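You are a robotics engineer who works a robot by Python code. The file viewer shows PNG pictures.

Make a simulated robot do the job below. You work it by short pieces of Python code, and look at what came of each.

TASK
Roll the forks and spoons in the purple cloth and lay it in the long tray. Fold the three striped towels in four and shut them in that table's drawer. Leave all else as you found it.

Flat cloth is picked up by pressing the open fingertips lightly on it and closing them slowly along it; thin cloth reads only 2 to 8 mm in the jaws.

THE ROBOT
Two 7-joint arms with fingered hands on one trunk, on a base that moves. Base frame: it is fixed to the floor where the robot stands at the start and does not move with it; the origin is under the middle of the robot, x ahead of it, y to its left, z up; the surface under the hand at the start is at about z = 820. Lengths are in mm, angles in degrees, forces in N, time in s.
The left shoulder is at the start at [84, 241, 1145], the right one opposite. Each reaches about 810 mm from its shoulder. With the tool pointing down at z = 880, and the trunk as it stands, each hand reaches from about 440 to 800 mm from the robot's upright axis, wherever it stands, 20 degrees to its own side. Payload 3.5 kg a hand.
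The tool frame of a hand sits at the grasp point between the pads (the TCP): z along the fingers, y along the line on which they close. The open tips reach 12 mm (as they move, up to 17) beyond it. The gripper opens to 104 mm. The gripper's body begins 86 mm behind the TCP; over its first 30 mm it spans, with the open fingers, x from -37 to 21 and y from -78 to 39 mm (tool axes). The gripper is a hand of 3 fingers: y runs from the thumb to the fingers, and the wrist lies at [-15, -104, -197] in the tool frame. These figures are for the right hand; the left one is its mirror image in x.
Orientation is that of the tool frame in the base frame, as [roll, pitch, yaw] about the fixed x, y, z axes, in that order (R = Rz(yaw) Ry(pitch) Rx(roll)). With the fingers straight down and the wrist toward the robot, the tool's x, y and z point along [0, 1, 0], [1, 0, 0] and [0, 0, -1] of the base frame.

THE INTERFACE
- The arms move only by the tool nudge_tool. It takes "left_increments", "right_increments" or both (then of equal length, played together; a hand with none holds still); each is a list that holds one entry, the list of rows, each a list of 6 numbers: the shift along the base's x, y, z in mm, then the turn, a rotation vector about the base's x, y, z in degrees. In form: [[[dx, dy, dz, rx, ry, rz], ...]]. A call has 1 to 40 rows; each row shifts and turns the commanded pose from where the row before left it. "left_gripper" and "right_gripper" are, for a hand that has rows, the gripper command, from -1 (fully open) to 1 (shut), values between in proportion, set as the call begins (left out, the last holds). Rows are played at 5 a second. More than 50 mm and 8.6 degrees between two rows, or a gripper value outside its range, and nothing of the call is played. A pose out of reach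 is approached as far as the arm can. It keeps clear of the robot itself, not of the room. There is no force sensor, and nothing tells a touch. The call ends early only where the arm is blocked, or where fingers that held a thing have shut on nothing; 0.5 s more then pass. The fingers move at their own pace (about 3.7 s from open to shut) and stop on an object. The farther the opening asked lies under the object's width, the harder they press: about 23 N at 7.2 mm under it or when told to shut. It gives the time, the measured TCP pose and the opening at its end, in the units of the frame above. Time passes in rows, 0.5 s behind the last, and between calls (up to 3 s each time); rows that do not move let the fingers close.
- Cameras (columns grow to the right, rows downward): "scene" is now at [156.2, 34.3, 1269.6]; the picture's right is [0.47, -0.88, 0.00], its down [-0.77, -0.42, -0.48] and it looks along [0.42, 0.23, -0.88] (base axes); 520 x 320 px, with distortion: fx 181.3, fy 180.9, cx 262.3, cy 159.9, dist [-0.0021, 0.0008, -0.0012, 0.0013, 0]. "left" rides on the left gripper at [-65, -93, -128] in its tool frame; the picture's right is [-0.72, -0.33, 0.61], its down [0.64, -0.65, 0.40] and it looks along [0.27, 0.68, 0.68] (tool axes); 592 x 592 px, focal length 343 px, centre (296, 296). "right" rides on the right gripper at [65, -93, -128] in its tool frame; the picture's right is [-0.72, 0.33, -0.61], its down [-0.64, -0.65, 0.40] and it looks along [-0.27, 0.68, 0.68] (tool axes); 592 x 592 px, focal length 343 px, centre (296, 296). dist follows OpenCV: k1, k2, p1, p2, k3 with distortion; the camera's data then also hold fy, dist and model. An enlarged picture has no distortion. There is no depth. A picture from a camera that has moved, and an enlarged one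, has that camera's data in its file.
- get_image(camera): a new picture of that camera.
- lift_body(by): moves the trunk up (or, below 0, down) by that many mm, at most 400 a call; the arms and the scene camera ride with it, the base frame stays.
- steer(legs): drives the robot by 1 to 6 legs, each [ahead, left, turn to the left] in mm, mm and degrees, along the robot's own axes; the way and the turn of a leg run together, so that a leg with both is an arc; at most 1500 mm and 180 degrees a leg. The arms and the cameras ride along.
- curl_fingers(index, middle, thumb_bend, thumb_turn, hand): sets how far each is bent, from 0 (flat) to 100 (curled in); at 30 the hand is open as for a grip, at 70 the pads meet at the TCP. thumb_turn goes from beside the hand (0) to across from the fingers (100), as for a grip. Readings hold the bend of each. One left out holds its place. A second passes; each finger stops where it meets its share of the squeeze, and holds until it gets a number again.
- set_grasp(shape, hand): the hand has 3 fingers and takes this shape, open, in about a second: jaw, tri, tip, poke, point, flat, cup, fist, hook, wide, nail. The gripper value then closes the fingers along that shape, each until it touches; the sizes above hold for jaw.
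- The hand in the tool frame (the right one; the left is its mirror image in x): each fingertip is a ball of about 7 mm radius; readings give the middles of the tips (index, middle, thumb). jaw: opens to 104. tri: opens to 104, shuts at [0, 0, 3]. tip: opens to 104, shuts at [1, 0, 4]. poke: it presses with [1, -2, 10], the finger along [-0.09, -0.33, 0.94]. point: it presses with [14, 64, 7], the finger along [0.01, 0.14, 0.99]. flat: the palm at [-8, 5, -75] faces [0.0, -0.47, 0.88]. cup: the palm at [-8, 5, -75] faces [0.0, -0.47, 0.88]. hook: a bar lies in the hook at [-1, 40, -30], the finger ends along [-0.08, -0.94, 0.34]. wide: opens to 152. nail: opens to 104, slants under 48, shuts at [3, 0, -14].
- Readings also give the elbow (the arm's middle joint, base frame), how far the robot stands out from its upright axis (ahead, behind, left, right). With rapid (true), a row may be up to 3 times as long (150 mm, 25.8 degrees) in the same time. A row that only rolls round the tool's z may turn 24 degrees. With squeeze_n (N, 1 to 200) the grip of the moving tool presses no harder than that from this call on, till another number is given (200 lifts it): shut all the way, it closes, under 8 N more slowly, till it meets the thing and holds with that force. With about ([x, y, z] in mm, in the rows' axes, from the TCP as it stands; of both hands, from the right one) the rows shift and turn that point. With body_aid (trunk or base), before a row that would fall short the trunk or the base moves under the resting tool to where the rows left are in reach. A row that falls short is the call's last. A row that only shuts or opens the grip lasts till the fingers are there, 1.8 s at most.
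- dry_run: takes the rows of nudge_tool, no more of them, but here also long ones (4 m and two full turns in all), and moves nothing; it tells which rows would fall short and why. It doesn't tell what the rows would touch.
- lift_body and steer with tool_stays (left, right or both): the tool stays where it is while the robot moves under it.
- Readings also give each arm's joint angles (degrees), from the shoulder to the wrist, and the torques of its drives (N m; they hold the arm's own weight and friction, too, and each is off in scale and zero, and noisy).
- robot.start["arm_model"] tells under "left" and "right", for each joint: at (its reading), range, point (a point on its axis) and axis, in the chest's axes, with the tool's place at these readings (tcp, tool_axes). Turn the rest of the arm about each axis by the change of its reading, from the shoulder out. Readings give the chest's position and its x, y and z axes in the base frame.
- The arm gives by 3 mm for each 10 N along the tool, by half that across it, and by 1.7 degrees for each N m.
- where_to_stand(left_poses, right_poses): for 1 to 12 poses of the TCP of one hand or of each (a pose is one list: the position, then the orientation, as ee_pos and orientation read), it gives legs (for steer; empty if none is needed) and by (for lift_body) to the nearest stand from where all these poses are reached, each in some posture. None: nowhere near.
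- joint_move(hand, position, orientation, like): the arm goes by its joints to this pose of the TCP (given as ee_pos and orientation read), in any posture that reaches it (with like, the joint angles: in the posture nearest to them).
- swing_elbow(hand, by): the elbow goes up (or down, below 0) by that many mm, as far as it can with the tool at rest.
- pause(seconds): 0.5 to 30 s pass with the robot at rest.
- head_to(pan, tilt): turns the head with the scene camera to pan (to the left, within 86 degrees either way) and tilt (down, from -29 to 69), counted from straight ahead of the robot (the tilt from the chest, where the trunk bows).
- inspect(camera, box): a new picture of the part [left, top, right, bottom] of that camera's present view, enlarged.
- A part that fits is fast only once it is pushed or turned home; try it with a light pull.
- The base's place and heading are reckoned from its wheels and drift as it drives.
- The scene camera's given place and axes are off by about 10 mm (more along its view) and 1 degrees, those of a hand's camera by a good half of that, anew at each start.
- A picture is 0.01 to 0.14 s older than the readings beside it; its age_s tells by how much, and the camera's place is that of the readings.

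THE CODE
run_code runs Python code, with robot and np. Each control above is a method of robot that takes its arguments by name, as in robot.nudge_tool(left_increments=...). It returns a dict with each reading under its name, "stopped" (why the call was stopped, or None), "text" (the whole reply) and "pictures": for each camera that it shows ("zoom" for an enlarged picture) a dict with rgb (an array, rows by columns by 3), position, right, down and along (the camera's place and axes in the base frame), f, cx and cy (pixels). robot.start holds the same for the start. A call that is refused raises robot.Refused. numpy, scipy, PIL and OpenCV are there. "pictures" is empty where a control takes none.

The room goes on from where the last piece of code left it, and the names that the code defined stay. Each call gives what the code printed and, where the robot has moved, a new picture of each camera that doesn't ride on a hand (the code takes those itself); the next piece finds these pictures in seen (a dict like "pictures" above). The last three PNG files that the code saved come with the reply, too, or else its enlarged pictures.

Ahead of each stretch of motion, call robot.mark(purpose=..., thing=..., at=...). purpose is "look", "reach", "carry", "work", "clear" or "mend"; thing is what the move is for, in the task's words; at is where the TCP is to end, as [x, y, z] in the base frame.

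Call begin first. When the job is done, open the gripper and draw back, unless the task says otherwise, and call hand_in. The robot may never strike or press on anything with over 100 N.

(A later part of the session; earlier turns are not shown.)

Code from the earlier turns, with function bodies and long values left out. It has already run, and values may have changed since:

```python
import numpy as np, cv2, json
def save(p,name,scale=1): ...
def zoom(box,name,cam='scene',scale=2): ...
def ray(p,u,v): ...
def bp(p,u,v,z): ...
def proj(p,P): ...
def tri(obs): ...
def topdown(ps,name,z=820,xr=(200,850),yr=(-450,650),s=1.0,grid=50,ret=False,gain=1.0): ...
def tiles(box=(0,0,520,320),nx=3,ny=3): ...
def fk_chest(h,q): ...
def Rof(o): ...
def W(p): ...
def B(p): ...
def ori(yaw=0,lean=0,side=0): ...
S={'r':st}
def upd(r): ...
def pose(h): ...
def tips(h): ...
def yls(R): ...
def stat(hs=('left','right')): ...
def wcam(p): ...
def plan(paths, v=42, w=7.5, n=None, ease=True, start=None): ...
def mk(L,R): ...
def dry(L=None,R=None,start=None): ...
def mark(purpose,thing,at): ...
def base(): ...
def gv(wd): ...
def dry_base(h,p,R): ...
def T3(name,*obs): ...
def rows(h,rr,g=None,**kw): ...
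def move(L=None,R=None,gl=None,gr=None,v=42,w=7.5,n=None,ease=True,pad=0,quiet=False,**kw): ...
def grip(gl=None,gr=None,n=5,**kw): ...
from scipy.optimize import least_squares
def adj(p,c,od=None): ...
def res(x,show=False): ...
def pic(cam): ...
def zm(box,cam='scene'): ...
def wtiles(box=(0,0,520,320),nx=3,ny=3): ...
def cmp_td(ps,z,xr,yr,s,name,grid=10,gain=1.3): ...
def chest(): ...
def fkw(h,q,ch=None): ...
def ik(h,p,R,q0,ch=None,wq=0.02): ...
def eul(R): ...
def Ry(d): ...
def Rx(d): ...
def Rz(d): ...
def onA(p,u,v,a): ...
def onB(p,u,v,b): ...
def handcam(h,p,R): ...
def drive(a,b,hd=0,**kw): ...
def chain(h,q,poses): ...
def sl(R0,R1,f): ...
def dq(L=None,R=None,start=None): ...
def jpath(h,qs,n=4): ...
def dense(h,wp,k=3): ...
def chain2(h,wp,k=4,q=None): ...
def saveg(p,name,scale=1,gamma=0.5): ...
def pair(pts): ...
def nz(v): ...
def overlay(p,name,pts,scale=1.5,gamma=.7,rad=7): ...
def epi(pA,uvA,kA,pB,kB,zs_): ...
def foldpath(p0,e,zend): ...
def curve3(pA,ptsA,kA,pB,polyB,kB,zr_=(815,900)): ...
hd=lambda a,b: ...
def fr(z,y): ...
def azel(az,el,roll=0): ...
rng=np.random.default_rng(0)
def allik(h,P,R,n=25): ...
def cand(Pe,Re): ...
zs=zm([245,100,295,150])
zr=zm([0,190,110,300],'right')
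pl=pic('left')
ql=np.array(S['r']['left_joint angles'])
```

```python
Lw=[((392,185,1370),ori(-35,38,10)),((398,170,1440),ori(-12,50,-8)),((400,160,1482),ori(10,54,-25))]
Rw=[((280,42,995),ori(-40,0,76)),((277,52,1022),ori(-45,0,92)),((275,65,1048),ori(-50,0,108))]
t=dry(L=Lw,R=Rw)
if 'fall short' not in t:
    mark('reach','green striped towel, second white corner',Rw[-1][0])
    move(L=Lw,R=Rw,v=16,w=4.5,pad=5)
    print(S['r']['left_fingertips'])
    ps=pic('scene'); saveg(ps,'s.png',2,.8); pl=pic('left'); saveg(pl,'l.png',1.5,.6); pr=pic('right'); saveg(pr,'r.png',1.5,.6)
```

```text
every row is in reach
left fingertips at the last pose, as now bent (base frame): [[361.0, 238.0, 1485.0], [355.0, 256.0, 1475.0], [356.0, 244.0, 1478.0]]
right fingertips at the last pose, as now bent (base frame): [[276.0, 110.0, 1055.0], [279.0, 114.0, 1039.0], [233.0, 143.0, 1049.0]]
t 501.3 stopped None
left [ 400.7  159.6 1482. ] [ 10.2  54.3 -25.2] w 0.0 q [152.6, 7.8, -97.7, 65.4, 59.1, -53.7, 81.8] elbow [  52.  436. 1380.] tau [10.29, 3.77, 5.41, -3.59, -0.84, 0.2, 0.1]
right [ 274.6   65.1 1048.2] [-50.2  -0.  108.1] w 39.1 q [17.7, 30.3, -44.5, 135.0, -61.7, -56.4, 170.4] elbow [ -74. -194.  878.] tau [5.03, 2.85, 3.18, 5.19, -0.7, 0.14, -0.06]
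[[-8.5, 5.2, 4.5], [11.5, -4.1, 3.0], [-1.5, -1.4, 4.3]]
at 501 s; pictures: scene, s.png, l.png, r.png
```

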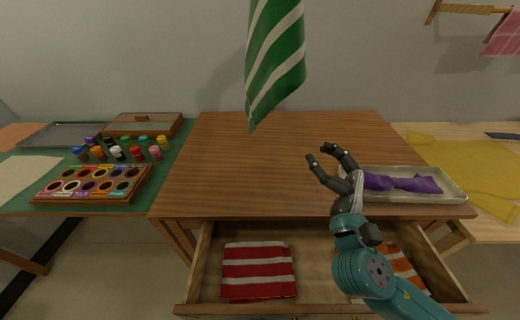

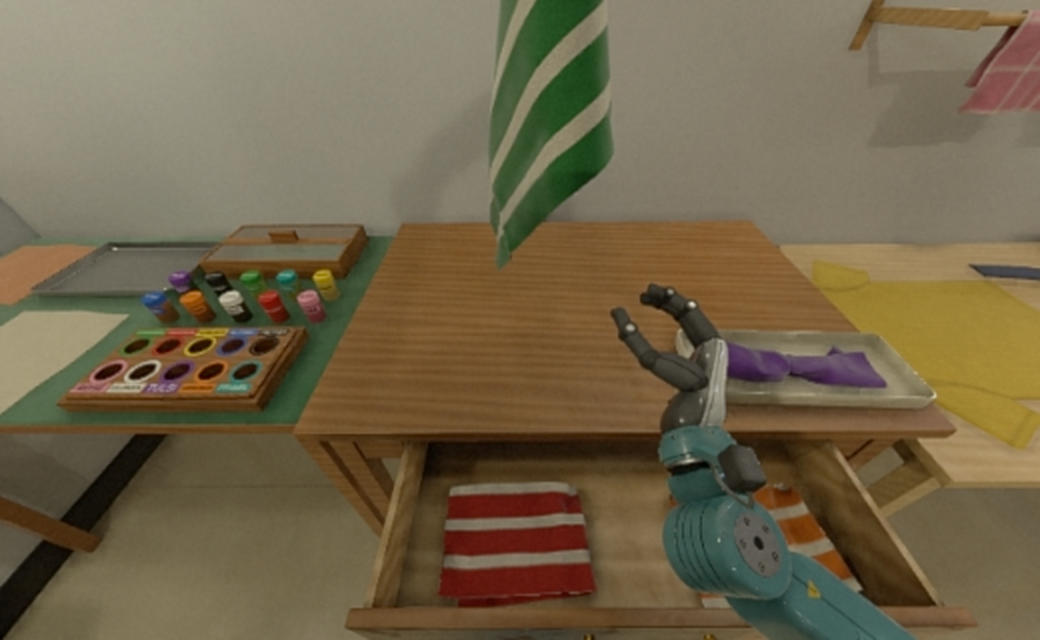

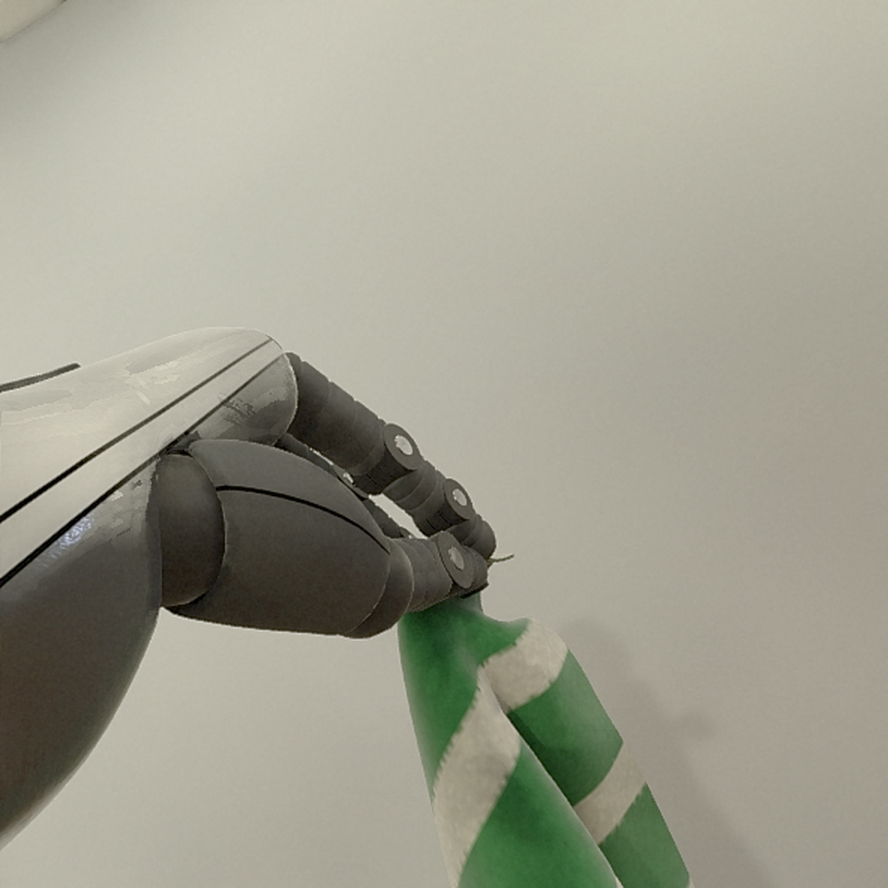

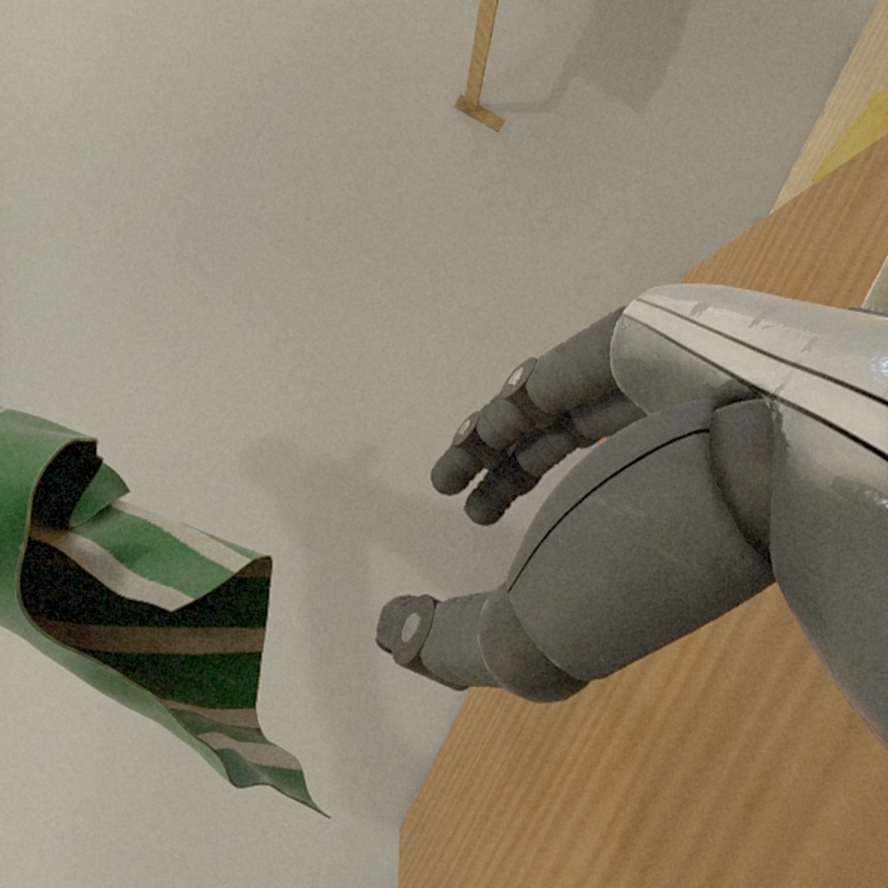

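```python
zr=zm([0,260,240,560],'right'); saveg(zr,'z2.png',1.7,.45)
zs=zm([225,45,325,140]); saveg(zs,'z1.png',1.8,.6)
print(zr['rgb'].shape,np.round(zr['position']))
```

```text
(592, 592, 3) [ 114.   47. 1070.]
at 501 s; pictures: z2.png, z1.png
```

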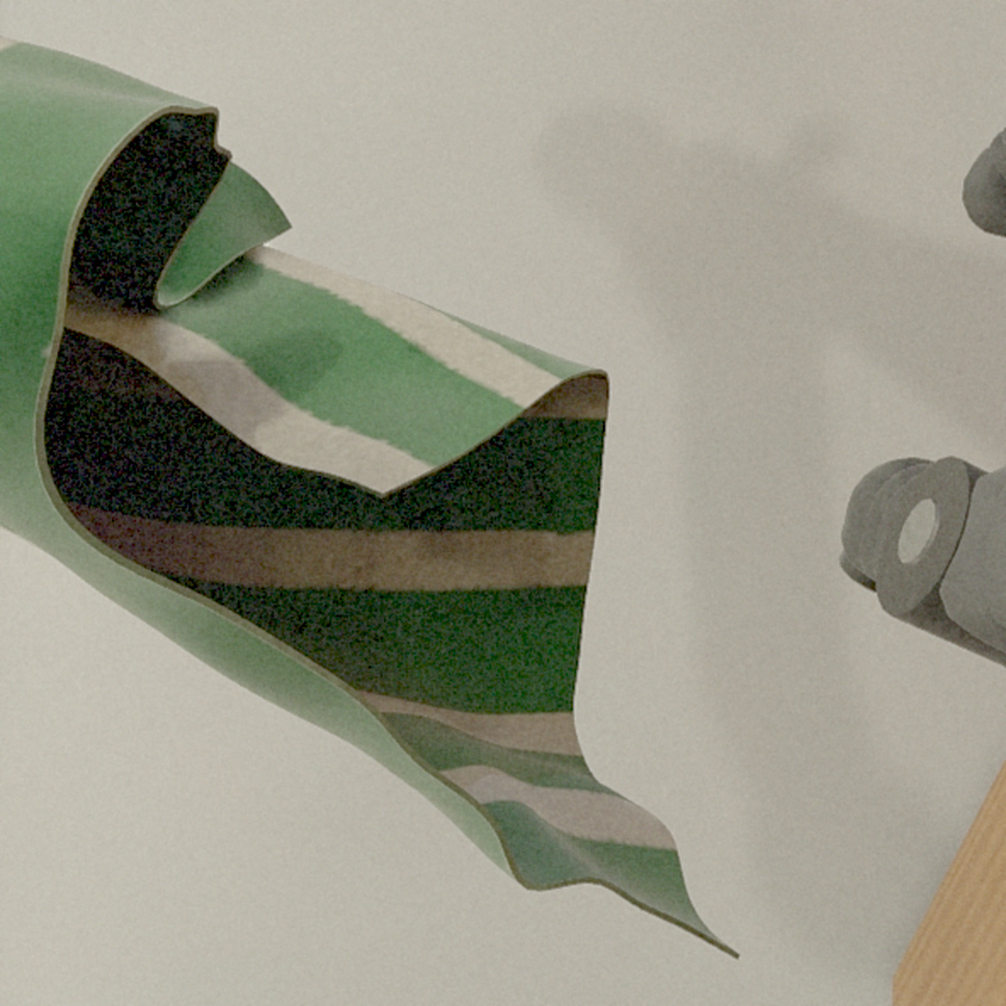

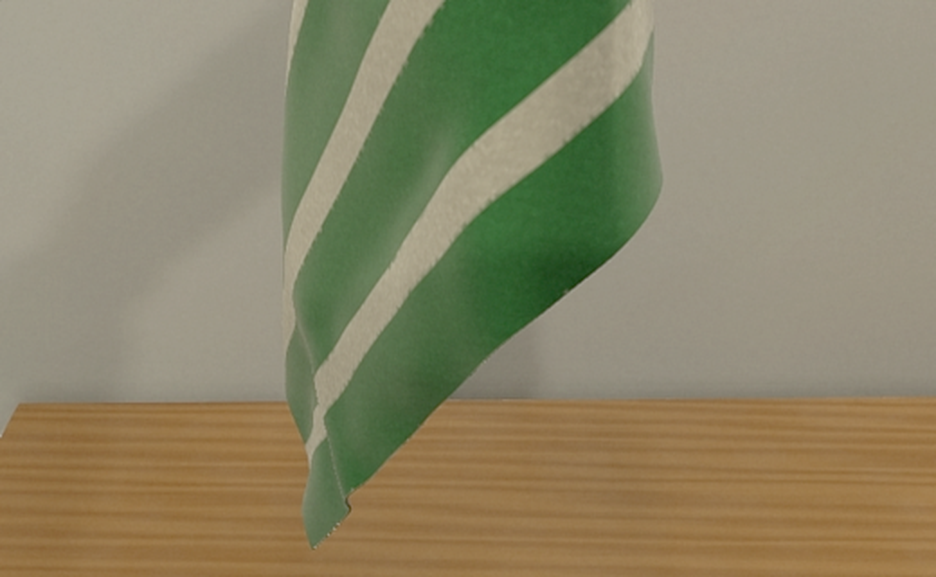

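```python
Bc=T3('B',(zs,313,549,1.8),(zr,738,957,1.7))
kink=T3('kink',(zs,348,496,1.8),(zr,530,889,1.7))
wall=curve3(zs,[(390,455),(440,402),(490,355),(545,308),(600,268),(640,230),(660,195)],1.8,zr,[(530,889),(510,850),(485,808),(420,760),(365,698),(290,645),(200,598),(110,553),(62,508),(42,450),(48,380),(62,320),(68,250),(90,185),(130,135),(170,111),(216,109)],1.7,(1040,1230))
hp=[(383,494,0),(435,469,16),(521,414,49.5),(562,379,65.5),(602,371,99),(606,419,115),(594,532,148.5),(587,585,164.5),(573,712,198),(581,756,214),(609,787,247.5),(676,849,263.5),(738,957,297)]
rays=[ray(zr,u/1.7,v/1.7) for u,v,s in hp]; ss=np.array([h[2] for h in hp])
apex=np.array([400,175,1495.])
def f(x):
    P=np.array([o+nz(d)*t for (o,d),t in zip(rays,x[:13])]); ap=x[13:]
    ch=np.linalg.norm(np.diff(P,axis=0),axis=1)-np.diff(ss)*0.985
    ra=np.linalg.norm(P-ap,axis=1)-np.hypot(400,ss-8)
    return np.r_[ch,ra*0.3,(P[-1]-Bc),(ap-apex)*0.05]
sols=[]
for k in range(60):
    x0=np.r_[rng.uniform(280,400)+np.cumsum(rng.normal(0,15,13)),apex]
    s=least_squares(f,x0); sols.append((s.cost,s.x))
sols.sort(key=lambda t:t[0])
last=None
for c,x in sols[:25]:
    if last is not None and abs(c-last)<0.01: continue
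    last=c; P=np.array([o+nz(d)*t for (o,d),t in zip(rays,x[:13])]); print(round(c,1),np.round(P[[0,1,2,3,4,6,8,10]]).tolist(),np.round(x[13:]))
```

```text
B [ 380.7  225.7 1020.5] [0.4, 0.4]
kink [ 345.2  207.4 1069.5] [1.0, 1.0]
[ 334.6  190.  1094.5] 1.0
[ 319.5  172.5 1123.5] 0.7
[ 297.1  158.2 1150.8] 0.2
[ 294.4  142.8 1166.8] 1.9
[ 300.   126.9 1176.5] 1.5
[ 307.   115.2 1185. ] 1.2
[ 320.7  107.8 1190.5] 0.4
20.6 [[358.0, 161.0, 1133.0], [373.0, 158.0, 1130.0], [405.0, 151.0, 1126.0], [401.0, 137.0, 1121.0], [434.0, 141.0, 1118.0], [446.0, 185.0, 1100.0], [414.0, 213.0, 1080.0], [372.0, 200.0, 1064.0]] [ 414.  209. 1522.]
22.2 [[326.0, 146.0, 1125.0], [341.0, 145.0, 1123.0], [374.0, 140.0, 1120.0], [389.0, 133.0, 1119.0], [361.0, 120.0, 1107.0], [365.0, 151.0, 1093.0], [362.0, 185.0, 1078.0], [374.0, 202.0, 1064.0]] [ 393.  160. 1518.]
23.8 [[341.0, 153.0, 1129.0], [356.0, 151.0, 1126.0], [389.0, 145.0, 1123.0], [404.0, 138.0, 1121.0], [377.0, 124.0, 1110.0], [380.0, 157.0, 1094.0], [337.0, 171.0, 1078.0], [372.0, 201.0, 1064.0]] [ 399.  179. 1519.]
26.0 [[338.0, 151.0, 1128.0], [354.0, 150.0, 1126.0], [336.0, 126.0, 1113.0], [351.0, 122.0, 1112.0], [384.0, 126.0, 1111.0], [365.0, 151.0, 1093.0], [362.0, 185.0, 1078.0], [374.0, 202.0, 1064.0]] [ 395.  156. 1518.]
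28.7 [[356.0, 160.0, 1133.0], [371.0, 157.0, 1130.0], [404.0, 150.0, 1126.0], [400.0, 137.0, 1121.0], [373.0, 123.0, 1109.0], [397.0, 164.0, 1096.0], [392.0, 201.0, 1079.0], [371.0, 200.0, 1064.0]] [ 416.  182. 1520.]
29.9 [[322.0, 144.0, 1124.0], [338.0, 143.0, 1122.0], [370.0, 138.0, 1119.0], [384.0, 132.0, 1118.0], [417.0, 136.0, 1116.0], [415.0, 172.0, 1097.0], [374.0, 191.0, 1079.0], [408.0, 222.0, 1063.0]] [ 378.  182. 1519.]
30.5 [[362.0, 163.0, 1135.0], [378.0, 160.0, 1131.0], [410.0, 152.0, 1127.0], [425.0, 145.0, 1125.0], [398.0, 130.0, 1113.0], [401.0, 166.0, 1096.0], [412.0, 212.0, 1080.0], [370.0, 199.0, 1064.0]] [ 415.  199. 1522.]
31.1 [[343.0, 154.0, 1130.0], [359.0, 152.0, 1127.0], [391.0, 146.0, 1123.0], [405.0, 139.0, 1121.0], [438.0, 142.0, 1119.0], [449.0, 186.0, 1101.0], [447.0, 231.0, 1081.0], [406.0, 221.0, 1063.0]] [ 397.  204. 1521.]
31.5 [[383.0, 173.0, 1140.0], [379.0, 161.0, 1132.0], [412.0, 153.0, 1127.0], [408.0, 139.0, 1122.0], [442.0, 143.0, 1119.0], [430.0, 178.0, 1099.0], [413.0, 213.0, 1080.0], [371.0, 200.0, 1064.0]] [ 425.  221. 1522.]
32.0 [[340.0, 153.0, 1129.0], [334.0, 141.0, 1121.0], [366.0, 137.0, 1119.0], [381.0, 131.0, 1117.0], [413.0, 135.0, 1115.0], [396.0, 164.0, 1096.0], [374.0, 191.0, 1079.0], [407.0, 222.0, 1063.0]] [ 386.  182. 1520.]
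32.2 [[305.0, 136.0, 1120.0], [320.0, 136.0, 1118.0], [353.0, 132.0, 1116.0], [367.0, 127.0, 1115.0], [400.0, 131.0, 1113.0], [359.0, 149.0, 1092.0], [376.0, 192.0, 1079.0], [409.0, 222.0, 1063.0]] [ 360.  170. 1517.]
32.6 [[358.0, 161.0, 1134.0], [352.0, 149.0, 1126.0], [334.0, 126.0, 1112.0], [350.0, 121.0, 1112.0], [382.0, 126.0, 1110.0], [404.0, 167.0, 1096.0], [362.0, 184.0, 1078.0], [373.0, 201.0, 1064.0]] [ 389.  155. 1519.]
33.0 [[358.0, 161.0, 1133.0], [352.0, 149.0, 1125.0], [334.0, 125.0, 1112.0], [349.0, 121.0, 1112.0], [382.0, 126.0, 1110.0], [384.0, 159.0, 1095.0], [362.0, 184.0, 1078.0], [373.0, 201.0, 1064.0]] [ 393.  151. 1518.]
33.0 [[352.0, 158.0, 1132.0], [346.0, 147.0, 1124.0], [379.0, 141.0, 1121.0], [393.0, 135.0, 1119.0], [426.0, 138.0, 1117.0], [440.0, 182.0, 1100.0], [428.0, 221.0, 1081.0], [406.0, 221.0, 1063.0]] [ 395.  195. 1521.]
33.9 [[342.0, 153.0, 1129.0], [335.0, 142.0, 1122.0], [316.0, 119.0, 1109.0], [331.0, 115.0, 1108.0], [364.0, 120.0, 1108.0], [344.0, 143.0, 1091.0], [363.0, 185.0, 1078.0], [375.0, 202.0, 1064.0]] [ 376.  136. 1516.]
34.3 [[376.0, 169.0, 1138.0], [391.0, 166.0, 1135.0], [377.0, 141.0, 1121.0], [392.0, 134.0, 1119.0], [426.0, 138.0, 1117.0], [411.0, 170.0, 1097.0], [392.0, 201.0, 1079.0], [371.0, 200.0, 1064.0]] [ 418.  200. 1522.]
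34.4 [[366.0, 164.0, 1136.0], [381.0, 162.0, 1132.0], [366.0, 137.0, 1119.0], [360.0, 124.0, 1113.0], [393.0, 129.0, 1112.0], [413.0, 171.0, 1097.0], [393.0, 201.0, 1079.0], [372.0, 200.0, 1064.0]] [ 406.  171. 1521.]
34.6 [[345.0, 155.0, 1130.0], [360.0, 153.0, 1127.0], [343.0, 129.0, 1114.0], [359.0, 124.0, 1113.0], [331.0, 111.0, 1103.0], [360.0, 149.0, 1092.0], [338.0, 171.0, 1078.0], [373.0, 201.0, 1064.0]] [ 395.  136. 1516.]
37.1 [[369.0, 166.0, 1136.0], [364.0, 154.0, 1128.0], [396.0, 147.0, 1124.0], [411.0, 140.0, 1122.0], [444.0, 143.0, 1120.0], [431.0, 178.0, 1099.0], [394.0, 202.0, 1080.0], [406.0, 221.0, 1063.0]] [ 412.  212. 1522.]
37.3 [[361.0, 162.0, 1134.0], [377.0, 160.0, 1131.0], [409.0, 152.0, 1127.0], [405.0, 138.0, 1121.0], [438.0, 142.0, 1119.0], [436.0, 180.0, 1099.0], [426.0, 220.0, 1081.0], [405.0, 220.0, 1063.0]] [ 417.  211. 1522.]
38.0 [[339.0, 152.0, 1129.0], [355.0, 150.0, 1126.0], [388.0, 144.0, 1123.0], [382.0, 131.0, 1117.0], [355.0, 118.0, 1106.0], [381.0, 158.0, 1094.0], [394.0, 202.0, 1080.0], [406.0, 221.0, 1063.0]] [ 399.  168. 1519.]
38.1 [[365.0, 164.0, 1135.0], [381.0, 161.0, 1132.0], [413.0, 153.0, 1128.0], [409.0, 140.0, 1122.0], [442.0, 143.0, 1119.0], [430.0, 178.0, 1099.0], [394.0, 202.0, 1080.0], [406.0, 221.0, 1063.0]] [ 420.  221. 1521.]
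38.3 [[366.0, 165.0, 1136.0], [361.0, 153.0, 1128.0], [394.0, 146.0, 1124.0], [388.0, 133.0, 1119.0], [421.0, 137.0, 1116.0], [437.0, 181.0, 1099.0], [427.0, 220.0, 1081.0], [405.0, 220.0, 1063.0]] [ 411.  199. 1522.]
38.8 [[474.0, 215.0, 1164.0], [475.0, 201.0, 1154.0], [468.0, 173.0, 1138.0], [466.0, 158.0, 1132.0], [440.0, 142.0, 1119.0], [434.0, 180.0, 1099.0], [396.0, 203.0, 1080.0], [375.0, 202.0, 1064.0]] [ 319.  131. 1510.]
39.4 [[365.0, 164.0, 1135.0], [380.0, 161.0, 1132.0], [412.0, 153.0, 1127.0], [409.0, 140.0, 1122.0], [442.0, 143.0, 1119.0], [411.0, 170.0, 1097.0], [372.0, 190.0, 1079.0], [406.0, 221.0, 1063.0]] [ 418.  219. 1521.]
at 501 s; pictures: none, as the robot has not moved
```

```python
zrA=zm([0,260,240,560],'right'); saveg(zrA,'z1.png',1.7,.45)
Rw=[((350,133,1072),ori(-58,0,119))]
t=dry(R=Rw+[((378,158,1150),ori(-58,0,119))])
if 'fall short' not in t:
    move(R=Rw,gr=gv(34),v=20,w=4.5,pad=3)
    pr=pic('right'); saveg(pr,'r.png',1.5,.5); ps=pic('scene'); saveg(ps,'s.png',2,.8)
```

```text
right hand would fall short: row 3 (row 3: joint 7 at its end (1 is at the shoulder); short by 28.0 mm and 3.0 degrees; another posture of the arm reaches the last pose; with body_aid the robot looks for a place from which the rows are in reach)
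right fingertips at the last pose, as now bent (base frame): [[352.0, 219.0, 1157.0], [358.0, 225.0, 1142.0], [316.0, 259.0, 1151.0]]
at 501 s; pictures: scene, z1.png
```

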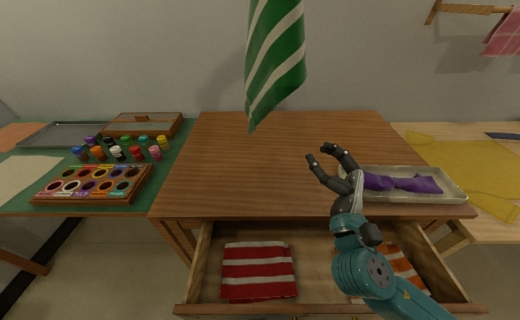

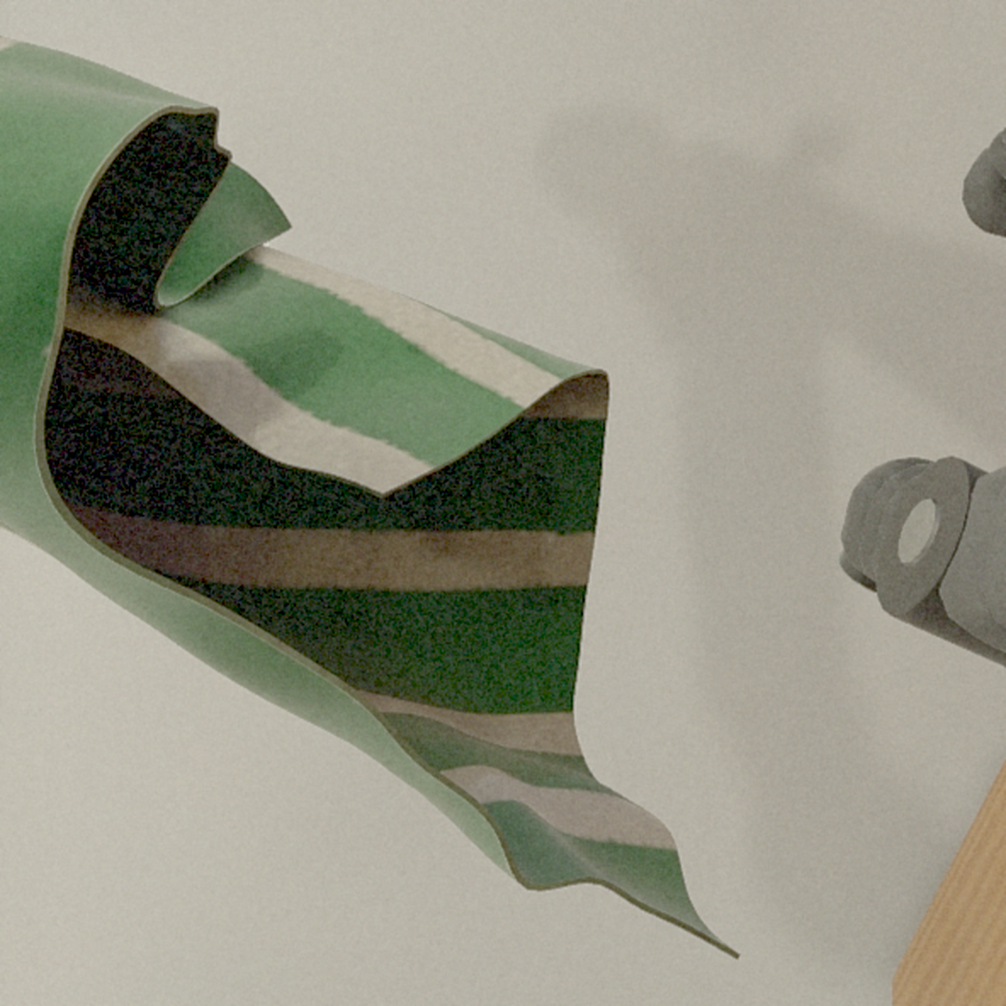

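```python
def dry2(L=None,R=None,v=20,w=4.5,ease=True):
    rows=plan(mk(L,R),v=v,w=w,ease=ease,start=None)
    return robot.dry_run(**{h+'_increments':[rows[h][:40]] for h in rows})['text']
for yw,sd in ((-58,119),(-58,115),(-58,112),(-55,115),(-52,116)):
    t=dry2(R=[((350,133,1072),ori(yw,0,sd)),((378,158,1150),ori(yw,0,sd))]); print(yw,sd,t[:160])
chain2('right',[((350,133,1072),ori(-56,0,114)),((378,158,1150),ori(-56,0,114))])
```

```text
-58 119 right hand would fall short: row 5, 6 (row 5: the arm would meet the robot's body; short by 10.0 mm and 1.0 degrees; another posture of the arm reaches the last
-58 115 every row is in reach
right fingertips at the last pose, as now bent (base frame): [[353.0, 220.0, 1157.0], [358.0, 225.0, 1142.0], [316.0, 259.0, 1151.0]]
-58 112 every row is in reach
right fingertips at the last pose, as now bent (base frame): [[353.0, 220.0, 1157.0], [358.0, 225.0, 1141.0], [316.0, 259.0, 1151.0]]
-55 115 every row is in reach
right fingertips at the last pose, as now bent (base frame): [[354.0, 221.0, 1157.0], [359.0, 226.0, 1142.0], [315.0, 258.0, 1151.0]]
-52 116 every row is in reach
right fingertips at the last pose, as now bent (base frame): [[355.0, 222.0, 1157.0], [359.0, 228.0, 1142.0], [314.0, 257.0, 1151.0]]
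[ 350.  133. 1072.] [-56.  -0. 114.] q [ 29.   8. -45. 112. -72. -55. 172.] err 0.0 el [-12. -78. 865.] wr [147. 122. 978.]
[ 378.  158. 1150.] [-56.  -0. 114.] q [ 41.  -0. -43. 110. -61. -57. 159.] err 0.0 el [ 42. -38. 895.] wr [ 175.  147. 1056.]
at 501 s; pictures: scene
```

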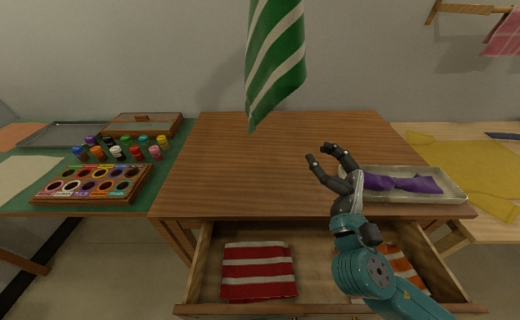

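```python
Rw=[((350,133,1076),ori(-56,0,112))]
move(R=Rw,gr=gv(34),v=20,w=4.5,pad=2)
pr=pic('right'); saveg(pr,'r.png',1.5,.5); ps=pic('scene'); saveg(ps,'s.png',2,.8)
```

```text
t 503.2 stopped None
right [ 349.3  133.3 1075.7] [-5.600e+01 -1.000e-01  1.122e+02] w 33.3 q [28.4, 6.2, -43.2, 114.2, -69.0, -53.5, 166.7] elbow [-16. -72. 863.] tau [7.94, -2.0, 2.32, 5.21, -0.59, 0.3, -0.06]
at 503 s; pictures: scene, r.png, s.png
```

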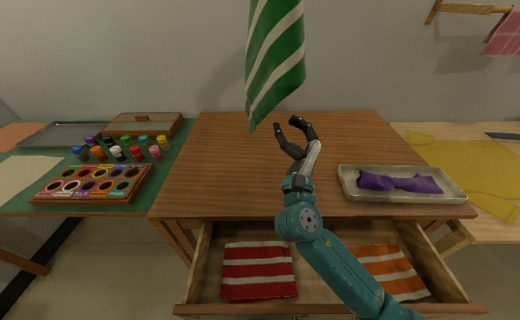

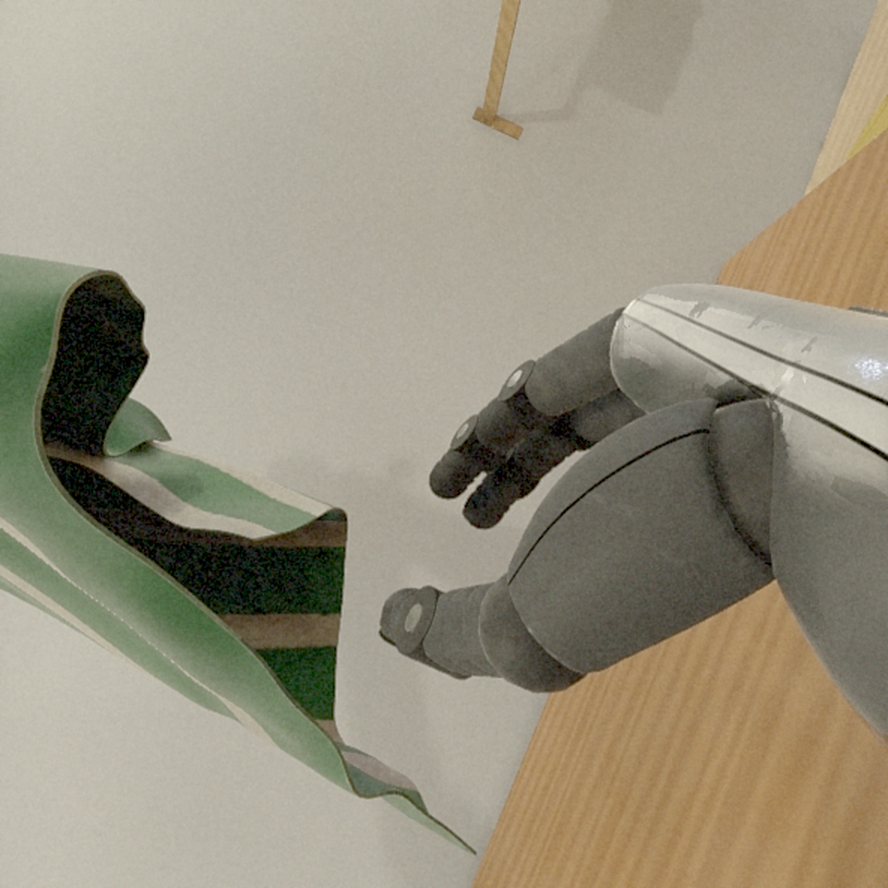

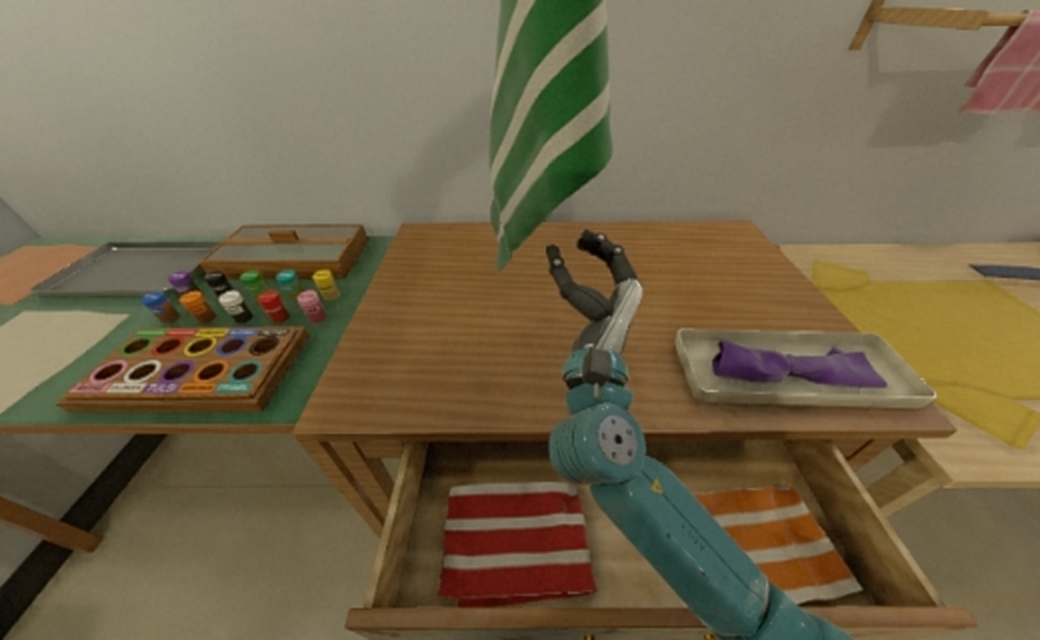

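```python
zrB=zm([10,220,270,480],'right'); saveg(zrB,'z1.png',1.7,.45)
```

```text
at 503 s; pictures: z1.png
```

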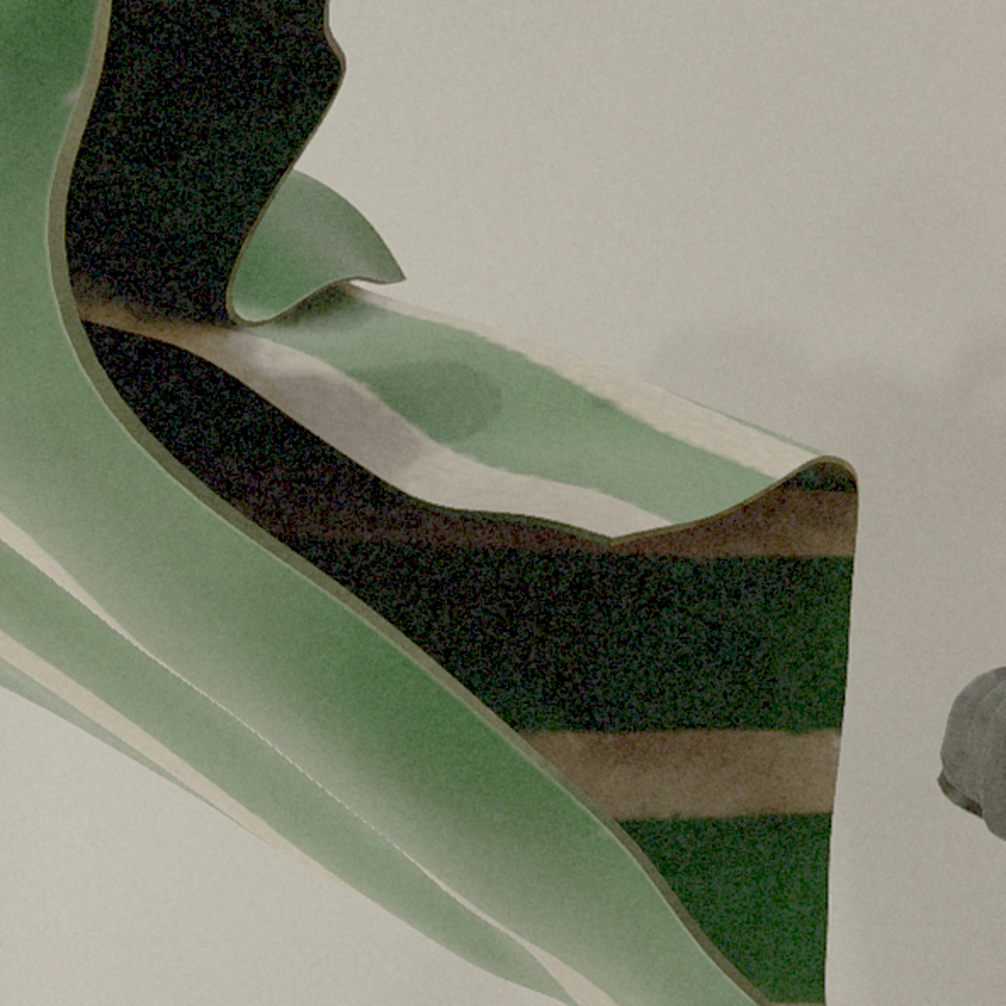

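```python
Cc=T3('C',(zrA,383,495,1.7),(zrB,611,541,1.7))
c1=T3('s16',(zrA,435,469,1.7),(zrB,672,526,1.7))
c2=T3('s49',(zrA,521,414,1.7),(zrB,782,478,1.7))
c3=T3('s65',(zrA,562,379,1.7),(zrB,818,459,1.7))
c4=T3('s115',(zrA,606,419,1.7),(zrB,855,557,1.7))
c5=T3('s148',(zrA,594,532,1.7),(zrB,839,730,1.7))
Ac=T3("A'",(zrA,290,227,1.7),(zrB,404,278,1.7))
print('long edge'); le=curve3(zrB,[(560,526),(510,515),(450,508),(410,494),(330,441),(260,394),(200,356)],1.7,zrA,[(383,495),(340,479),(290,466),(255,447),(200,407),(150,366),(110,339),(66,327)],1.7,(1120,1260))
print('wall'); wl=curve3(zrB,[(700,935),(610,822),(500,715),(400,630),(290,548),(190,475),(110,400),(62,280),(60,180),(95,50)],1.7,zrA,[(530,889),(510,850),(485,808),(420,760),(365,698),(290,645),(200,598),(110,553),(62,508),(42,450),(48,380),(62,320),(68,250),(90,185),(130,135),(170,111),(216,109)],1.7,(1060,1230))
```

```text
C [ 354.7  159.4 1131.9] [0.7, 0.7]
s16 [ 370.2  156.8 1129.3] [0.4, 0.4]
s49 [ 394.   146.6 1123.3] [0.7, 0.7]
s65 [ 419.6  143.  1123.4] [0.6, 0.6]
s115 [ 456.9  159.  1113.5] [0.4, 0.4]
s148 [ 460.9  190.7 1101.3] [0.3, 0.3]
A' [ 441.6  147.3 1212.2] [0.6, 0.6]
long edge
[ 356.1  160.6 1138. ] 0.7
[ 357.3  162.2 1144.5] 0.1
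[ 360.   165.1 1152.5] 0.5
[ 361.8  166.  1158.5] 0.3
[ 361.3  164.4 1170.5] 0.8
[ 363.1  163.2 1182.2] 0.4
[ 365.8  162.7 1193. ] 0.4
wall
[ 328.2  185.2 1098.2] 2.2
[ 326.2  178.7 1111. ] 0.4
[ 318.4  171.8 1123.5] 1.0
[ 309.8  166.4 1132.5] 1.1
[ 303.7  162.6 1141.8] 1.1
[ 298.3  159.4 1149.2] 0.8
[ 298.   156.8 1157.8] 0.4
[ 297.3  150.  1165.8] 2.1
[ 280.9  141.2 1158. ] 9.2
[ 265.   131.9 1148.5] 0.1
at 503 s; pictures: none, as the robot has not moved
```

```python
Rg=ori(-60,0,114); Pp=np.array([378,160.5,1150.]); Tg=Pp-3*Rg[:,2]+3*Rg[:,1]
Rw=[((366,151,1112),ori(-59,0,113)),(Tg,Rg)]
t=dry2(R=Rw,v=12); print(t[:200])
if 'fall short' not in t:
    mark('reach','green striped towel, second white corner',Tg)
    move(R=Rw,gr=gv(39),v=12,w=3,pad=2)
    pr=pic('right'); overlay(pr,'r.png',[(Cc,'red'),(Pp,'yellow')]+[(p,'cyan') for p in tips('right')],1.5,.5,rad=4); zs=zm([235,55,335,150]); saveg(zs,'z1.png',1.8,.6)
```

```text
every row is in reach
right fingertips at the last pose, as now bent (base frame): [[350.0, 219.0, 1156.0], [356.0, 224.0, 1141.0], [318.0, 256.0, 1150.0]]
t 505.6 stopped None
right [ 376.7  156.8 1148.4] [-60.4   0.3 114.1] w 37.7 q [42.0, -1.1, -44.7, 108.3, -65.3, -62.1, 159.9] elbow [ 45. -32. 897.] tau [9.2, -3.03, 2.66, 5.03, -0.65, 0.37, -0.07]
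at 506 s; pictures: scene, r.png, z1.png
```

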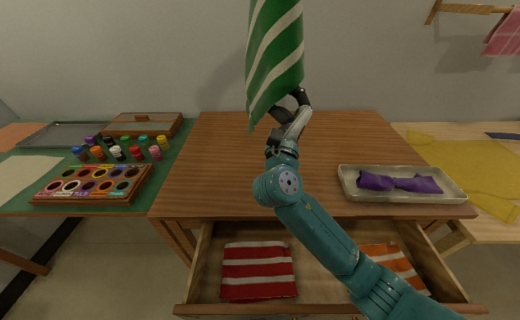

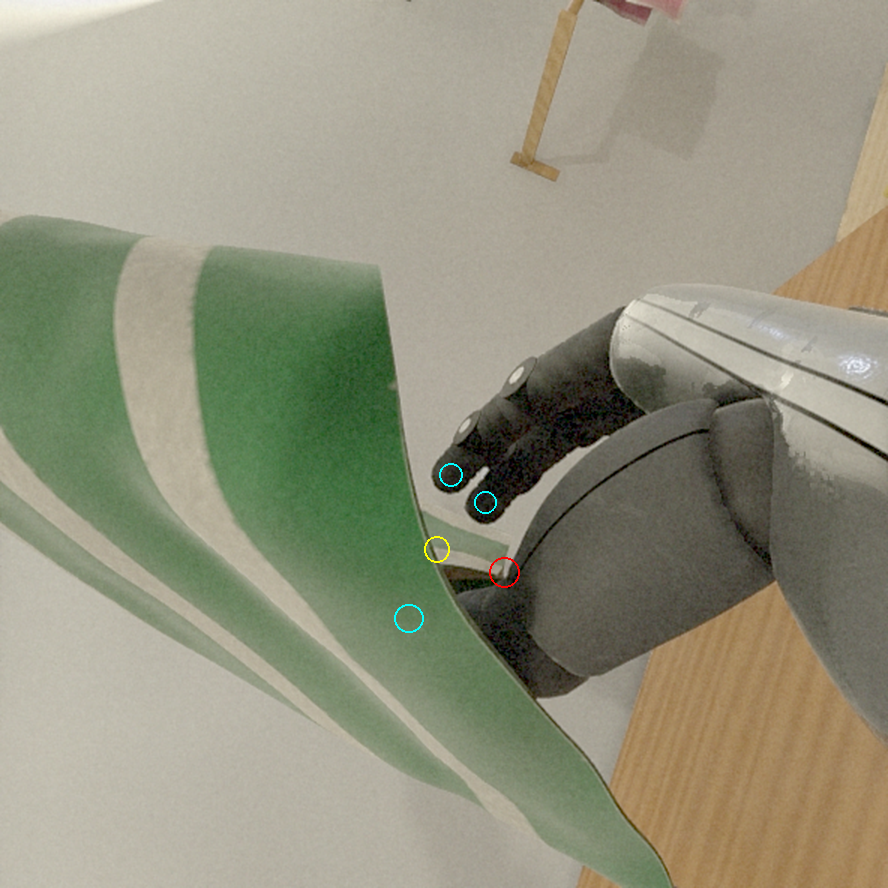

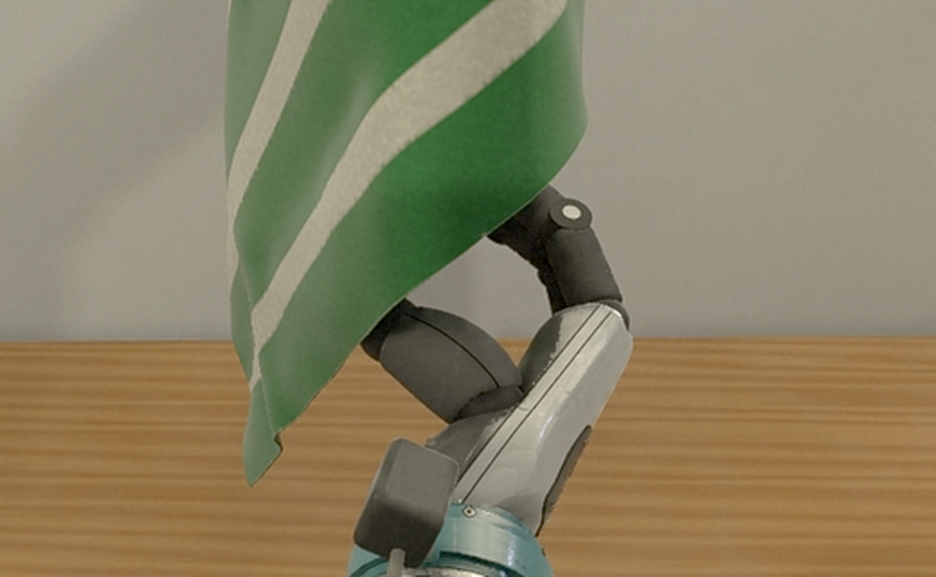

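```python
r=grip(gr=1,n=2,squeeze_n=23)
stat(); print(S['r']['left_fingertips'],S['r']['right_fingertips'])
z1=zm([230,290,390,450],'right'); saveg(z1,'z1.png',1.5,.45); zs=zm([235,55,335,150]); saveg(zs,'z2.png',1.8,.6)
```

```text
t 508.5 stopped None
left [ 400.2  159.8 1482. ] [ 10.2  54.3 -25.2] w 0.0 q [152.6, 7.9, -97.6, 65.5, 59.1, -53.7, 81.8] elbow [  51.  437. 1380.] tau [10.09, 3.35, 5.36, -3.48, -0.89, 0.19, 0.13]
right [ 376.6  156.8 1148.4] [-60.4   0.3 114.1] w 0.0 q [41.9, -1.1, -44.7, 108.3, -65.4, -62.0, 160.0] elbow [ 45. -32. 897.] tau [10.06, -3.17, 2.86, 4.83, -0.54, 0.28, -0.11]
[[-8.5, 5.2, 4.5], [11.5, -4.1, 3.0], [-1.5, -1.4, 4.3]] [[4.9, 5.1, 4.6], [-9.6, 1.8, 4.9], [0.1, -6.3, 3.9]]
at 509 s; pictures: scene, z1.png, z2.png
```

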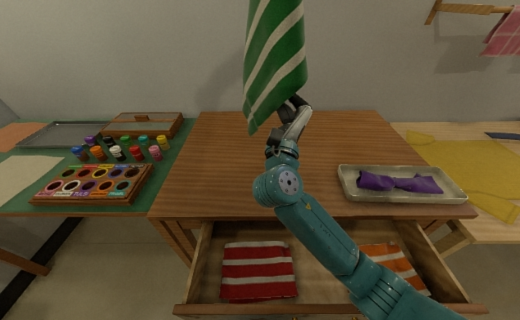

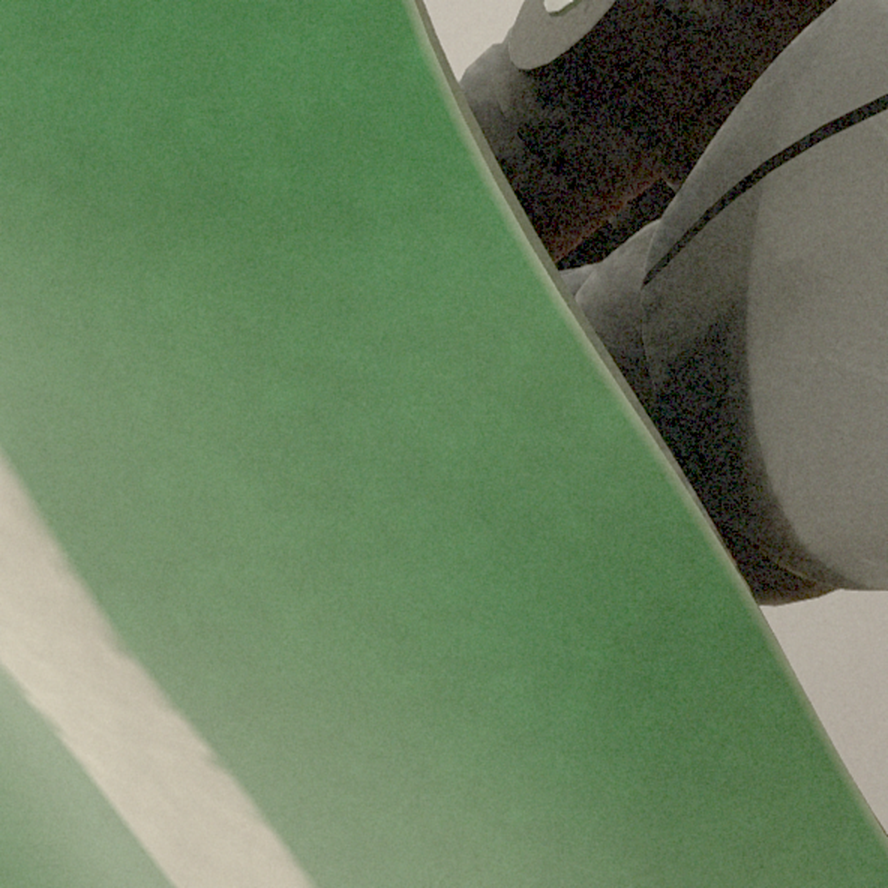

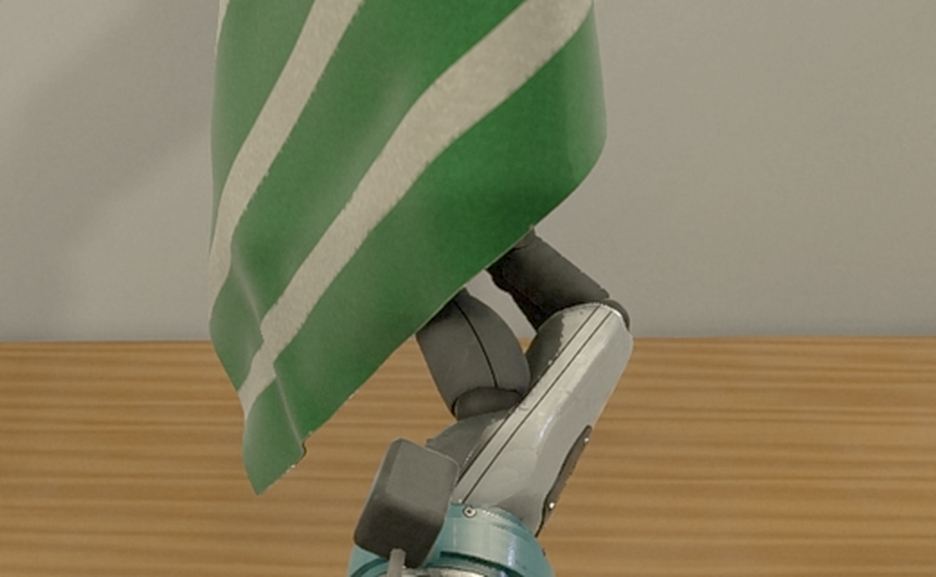

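```python
Lw=[((397,170,1448),ori(-20,40,0)),((382,200,1385),ori(-55,20,22)),((345,240,1310),ori(-102,-8,28)),((322,275,1284),ori(-142,-34,12)),((325,305,1272),ori(-175,-45,0))]
Rw=[((376,158,1140),ori(-56,0,112)),((366,162,1092),ori(-48,0,105)),((345,168,1028),ori(-36,0,95)),((333,160,1018),ori(-22,0,85)),((335,125,1035),ori(-8,4,70))]
t=dry2(L=Lw,R=Rw,v=24,w=7); print(t[:400])
chain2('left',Lw); chain2('right',Rw)
print([round(np.linalg.norm(np.array(a[0])-np.array(b[0]))) for a,b in zip(Lw,Rw)])
```

```text
every row is in reach
left fingertips at the last pose, as now bent (base frame): [[246.0, 377.0, 1265.0], [257.0, 360.0, 1272.0], [252.0, 372.0, 1270.0]]
right fingertips at the last pose, as now bent (base frame): [[303.0, 203.0, 1039.0], [301.0, 198.0, 1024.0], [293.0, 199.0, 1033.0]]
[ 397.  170. 1448.] [-20.  40.   0.] q [148.   7. -89.  53.  84. -57.  37.] err 0.0 el [  65.  432. 1369.] wr [ 208.  255. 1532.]
[ 382.  200. 1385.] [-55.  20.  22.] q [142.  10. -80.  50. 100. -68. -10.] err 0.0 el [  85.  449. 1347.] wr [ 240.  299. 1526.]
[ 345.  240. 1310.] [-102.   -8.   28.] q [135.  10. -72.  43. 114. -94. -66.] err 0.0 el [ 107.  450. 1321.] wr [ 284.  333. 1504.]
[ 322.  275. 1284.] [-142.  -34.   12.] q [ 142.    0.  -93.   30.  122. -115. -109.] err 0.0 el [  91.  395. 1341.] wr [ 288.  282. 1505.]
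[ 325.  305. 1272.] [-175.  -45.   -0.] q [ 142.   11.  -93.   54.  116. -112. -128.] err 0.0 el [  87.  453. 1345.] wr [ 261.  284. 1485.]
[ 376.  158. 1140.] [-56.   0. 112.] q [ 41.   2. -44. 111. -59. -60. 158.] err 0.0 el [ 42. -47. 894.] wr [ 171.  145. 1052.]
[ 366.  162. 1092.] [-48.  -0. 105.] q [ 38.   9. -45. 116. -48. -56. 154.] err 0.0 el [ 26. -87. 885.] wr [ 158.  115. 1026.]
[ 345.  168. 1028.] [-36.  -0.  95.] q [ 36.  22. -48. 120. -33. -49. 151.] err 0.0 el [  11. -150.  891.] wr [146.  72. 996.]
[ 333.  160. 1018.] [-22.  -0.  85.] q [ 46.  37. -54. 123.  -8. -42. 144.] err 0.0 el [  35. -223.  948.] wr [ 162.   16. 1020.]
[ 335.  125. 1035.] [-8.  4. 70.] q [ 72.  54. -69. 121.  27. -29. 123.] err 0.0 el [  54. -285. 1059.] wr [ 202.  -49. 1081.]
[309, 296, 291, 290, 298]
at 509 s; pictures: scene
```

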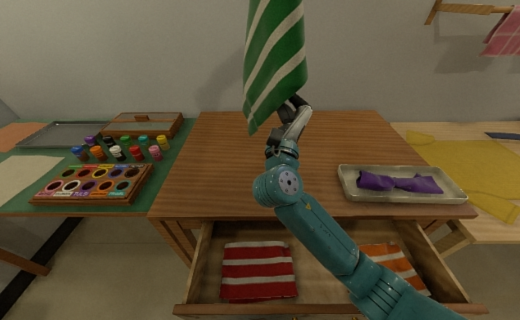

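```python
Rw=[((376,162,1140),ori(-56,0,112)),((364,185,1090),ori(-48,0,105)),((338,210,1020),ori(-36,0,95)),((328,195,1004),ori(-22,0,85)),((335,135,1028),ori(-8,4,70))]
t=dry2(L=Lw,R=Rw,v=22,w=6.5); print(t[:100])
if 'fall short' not in t:
    mark('work','green striped towel, unwind and spread it',Rw[-1][0])
    move(L=Lw,R=Rw,v=22,w=6.5,pad=1)
    print(S['r']['left_fingertips'],S['r']['right_fingertips'])
    ps=pic('scene'); saveg(ps,'s.png',2,.8); pl=pic('left'); saveg(pl,'l.png',1.5,.6); pr=pic('right'); saveg(pr,'r.png',1.5,.6)
```

```text
every row is in reach
left fingertips at the last pose, as now bent (base frame): [[247.0, 377.0, 12
t 515.6 stopped None
left [ 325.6  305.1 1271. ] [-1.749e+02 -4.480e+01 -1.000e-01] w 0.0 q [143.6, 10.7, -95.7, 54.4, 118.1, -111.2, -128.6] elbow [  84.  452. 1348.] tau [10.83, 0.55, 5.31, -2.17, -0.21, -0.22, -0.05]
right [ 334.3  135.5 1027.3] [-8.1  4.2 70.1] w 0.0 q [69.9, 51.6, -67.8, 120.3, 24.9, -30.0, 123.4] elbow [  58. -278. 1047.] tau [10.68, 3.12, 6.52, 1.9, -0.3, 0.53, -0.1]
[[-8.5, 5.2, 4.5], [11.5, -4.1, 3.0], [-0.2, -0.1, 2.7]] [[5.9, 4.4, 3.9], [-10.2, 0.6, 4.9], [0.1, -4.9, 4.6]]
at 517 s; pictures: scene, s.png, l.png, r.png
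```

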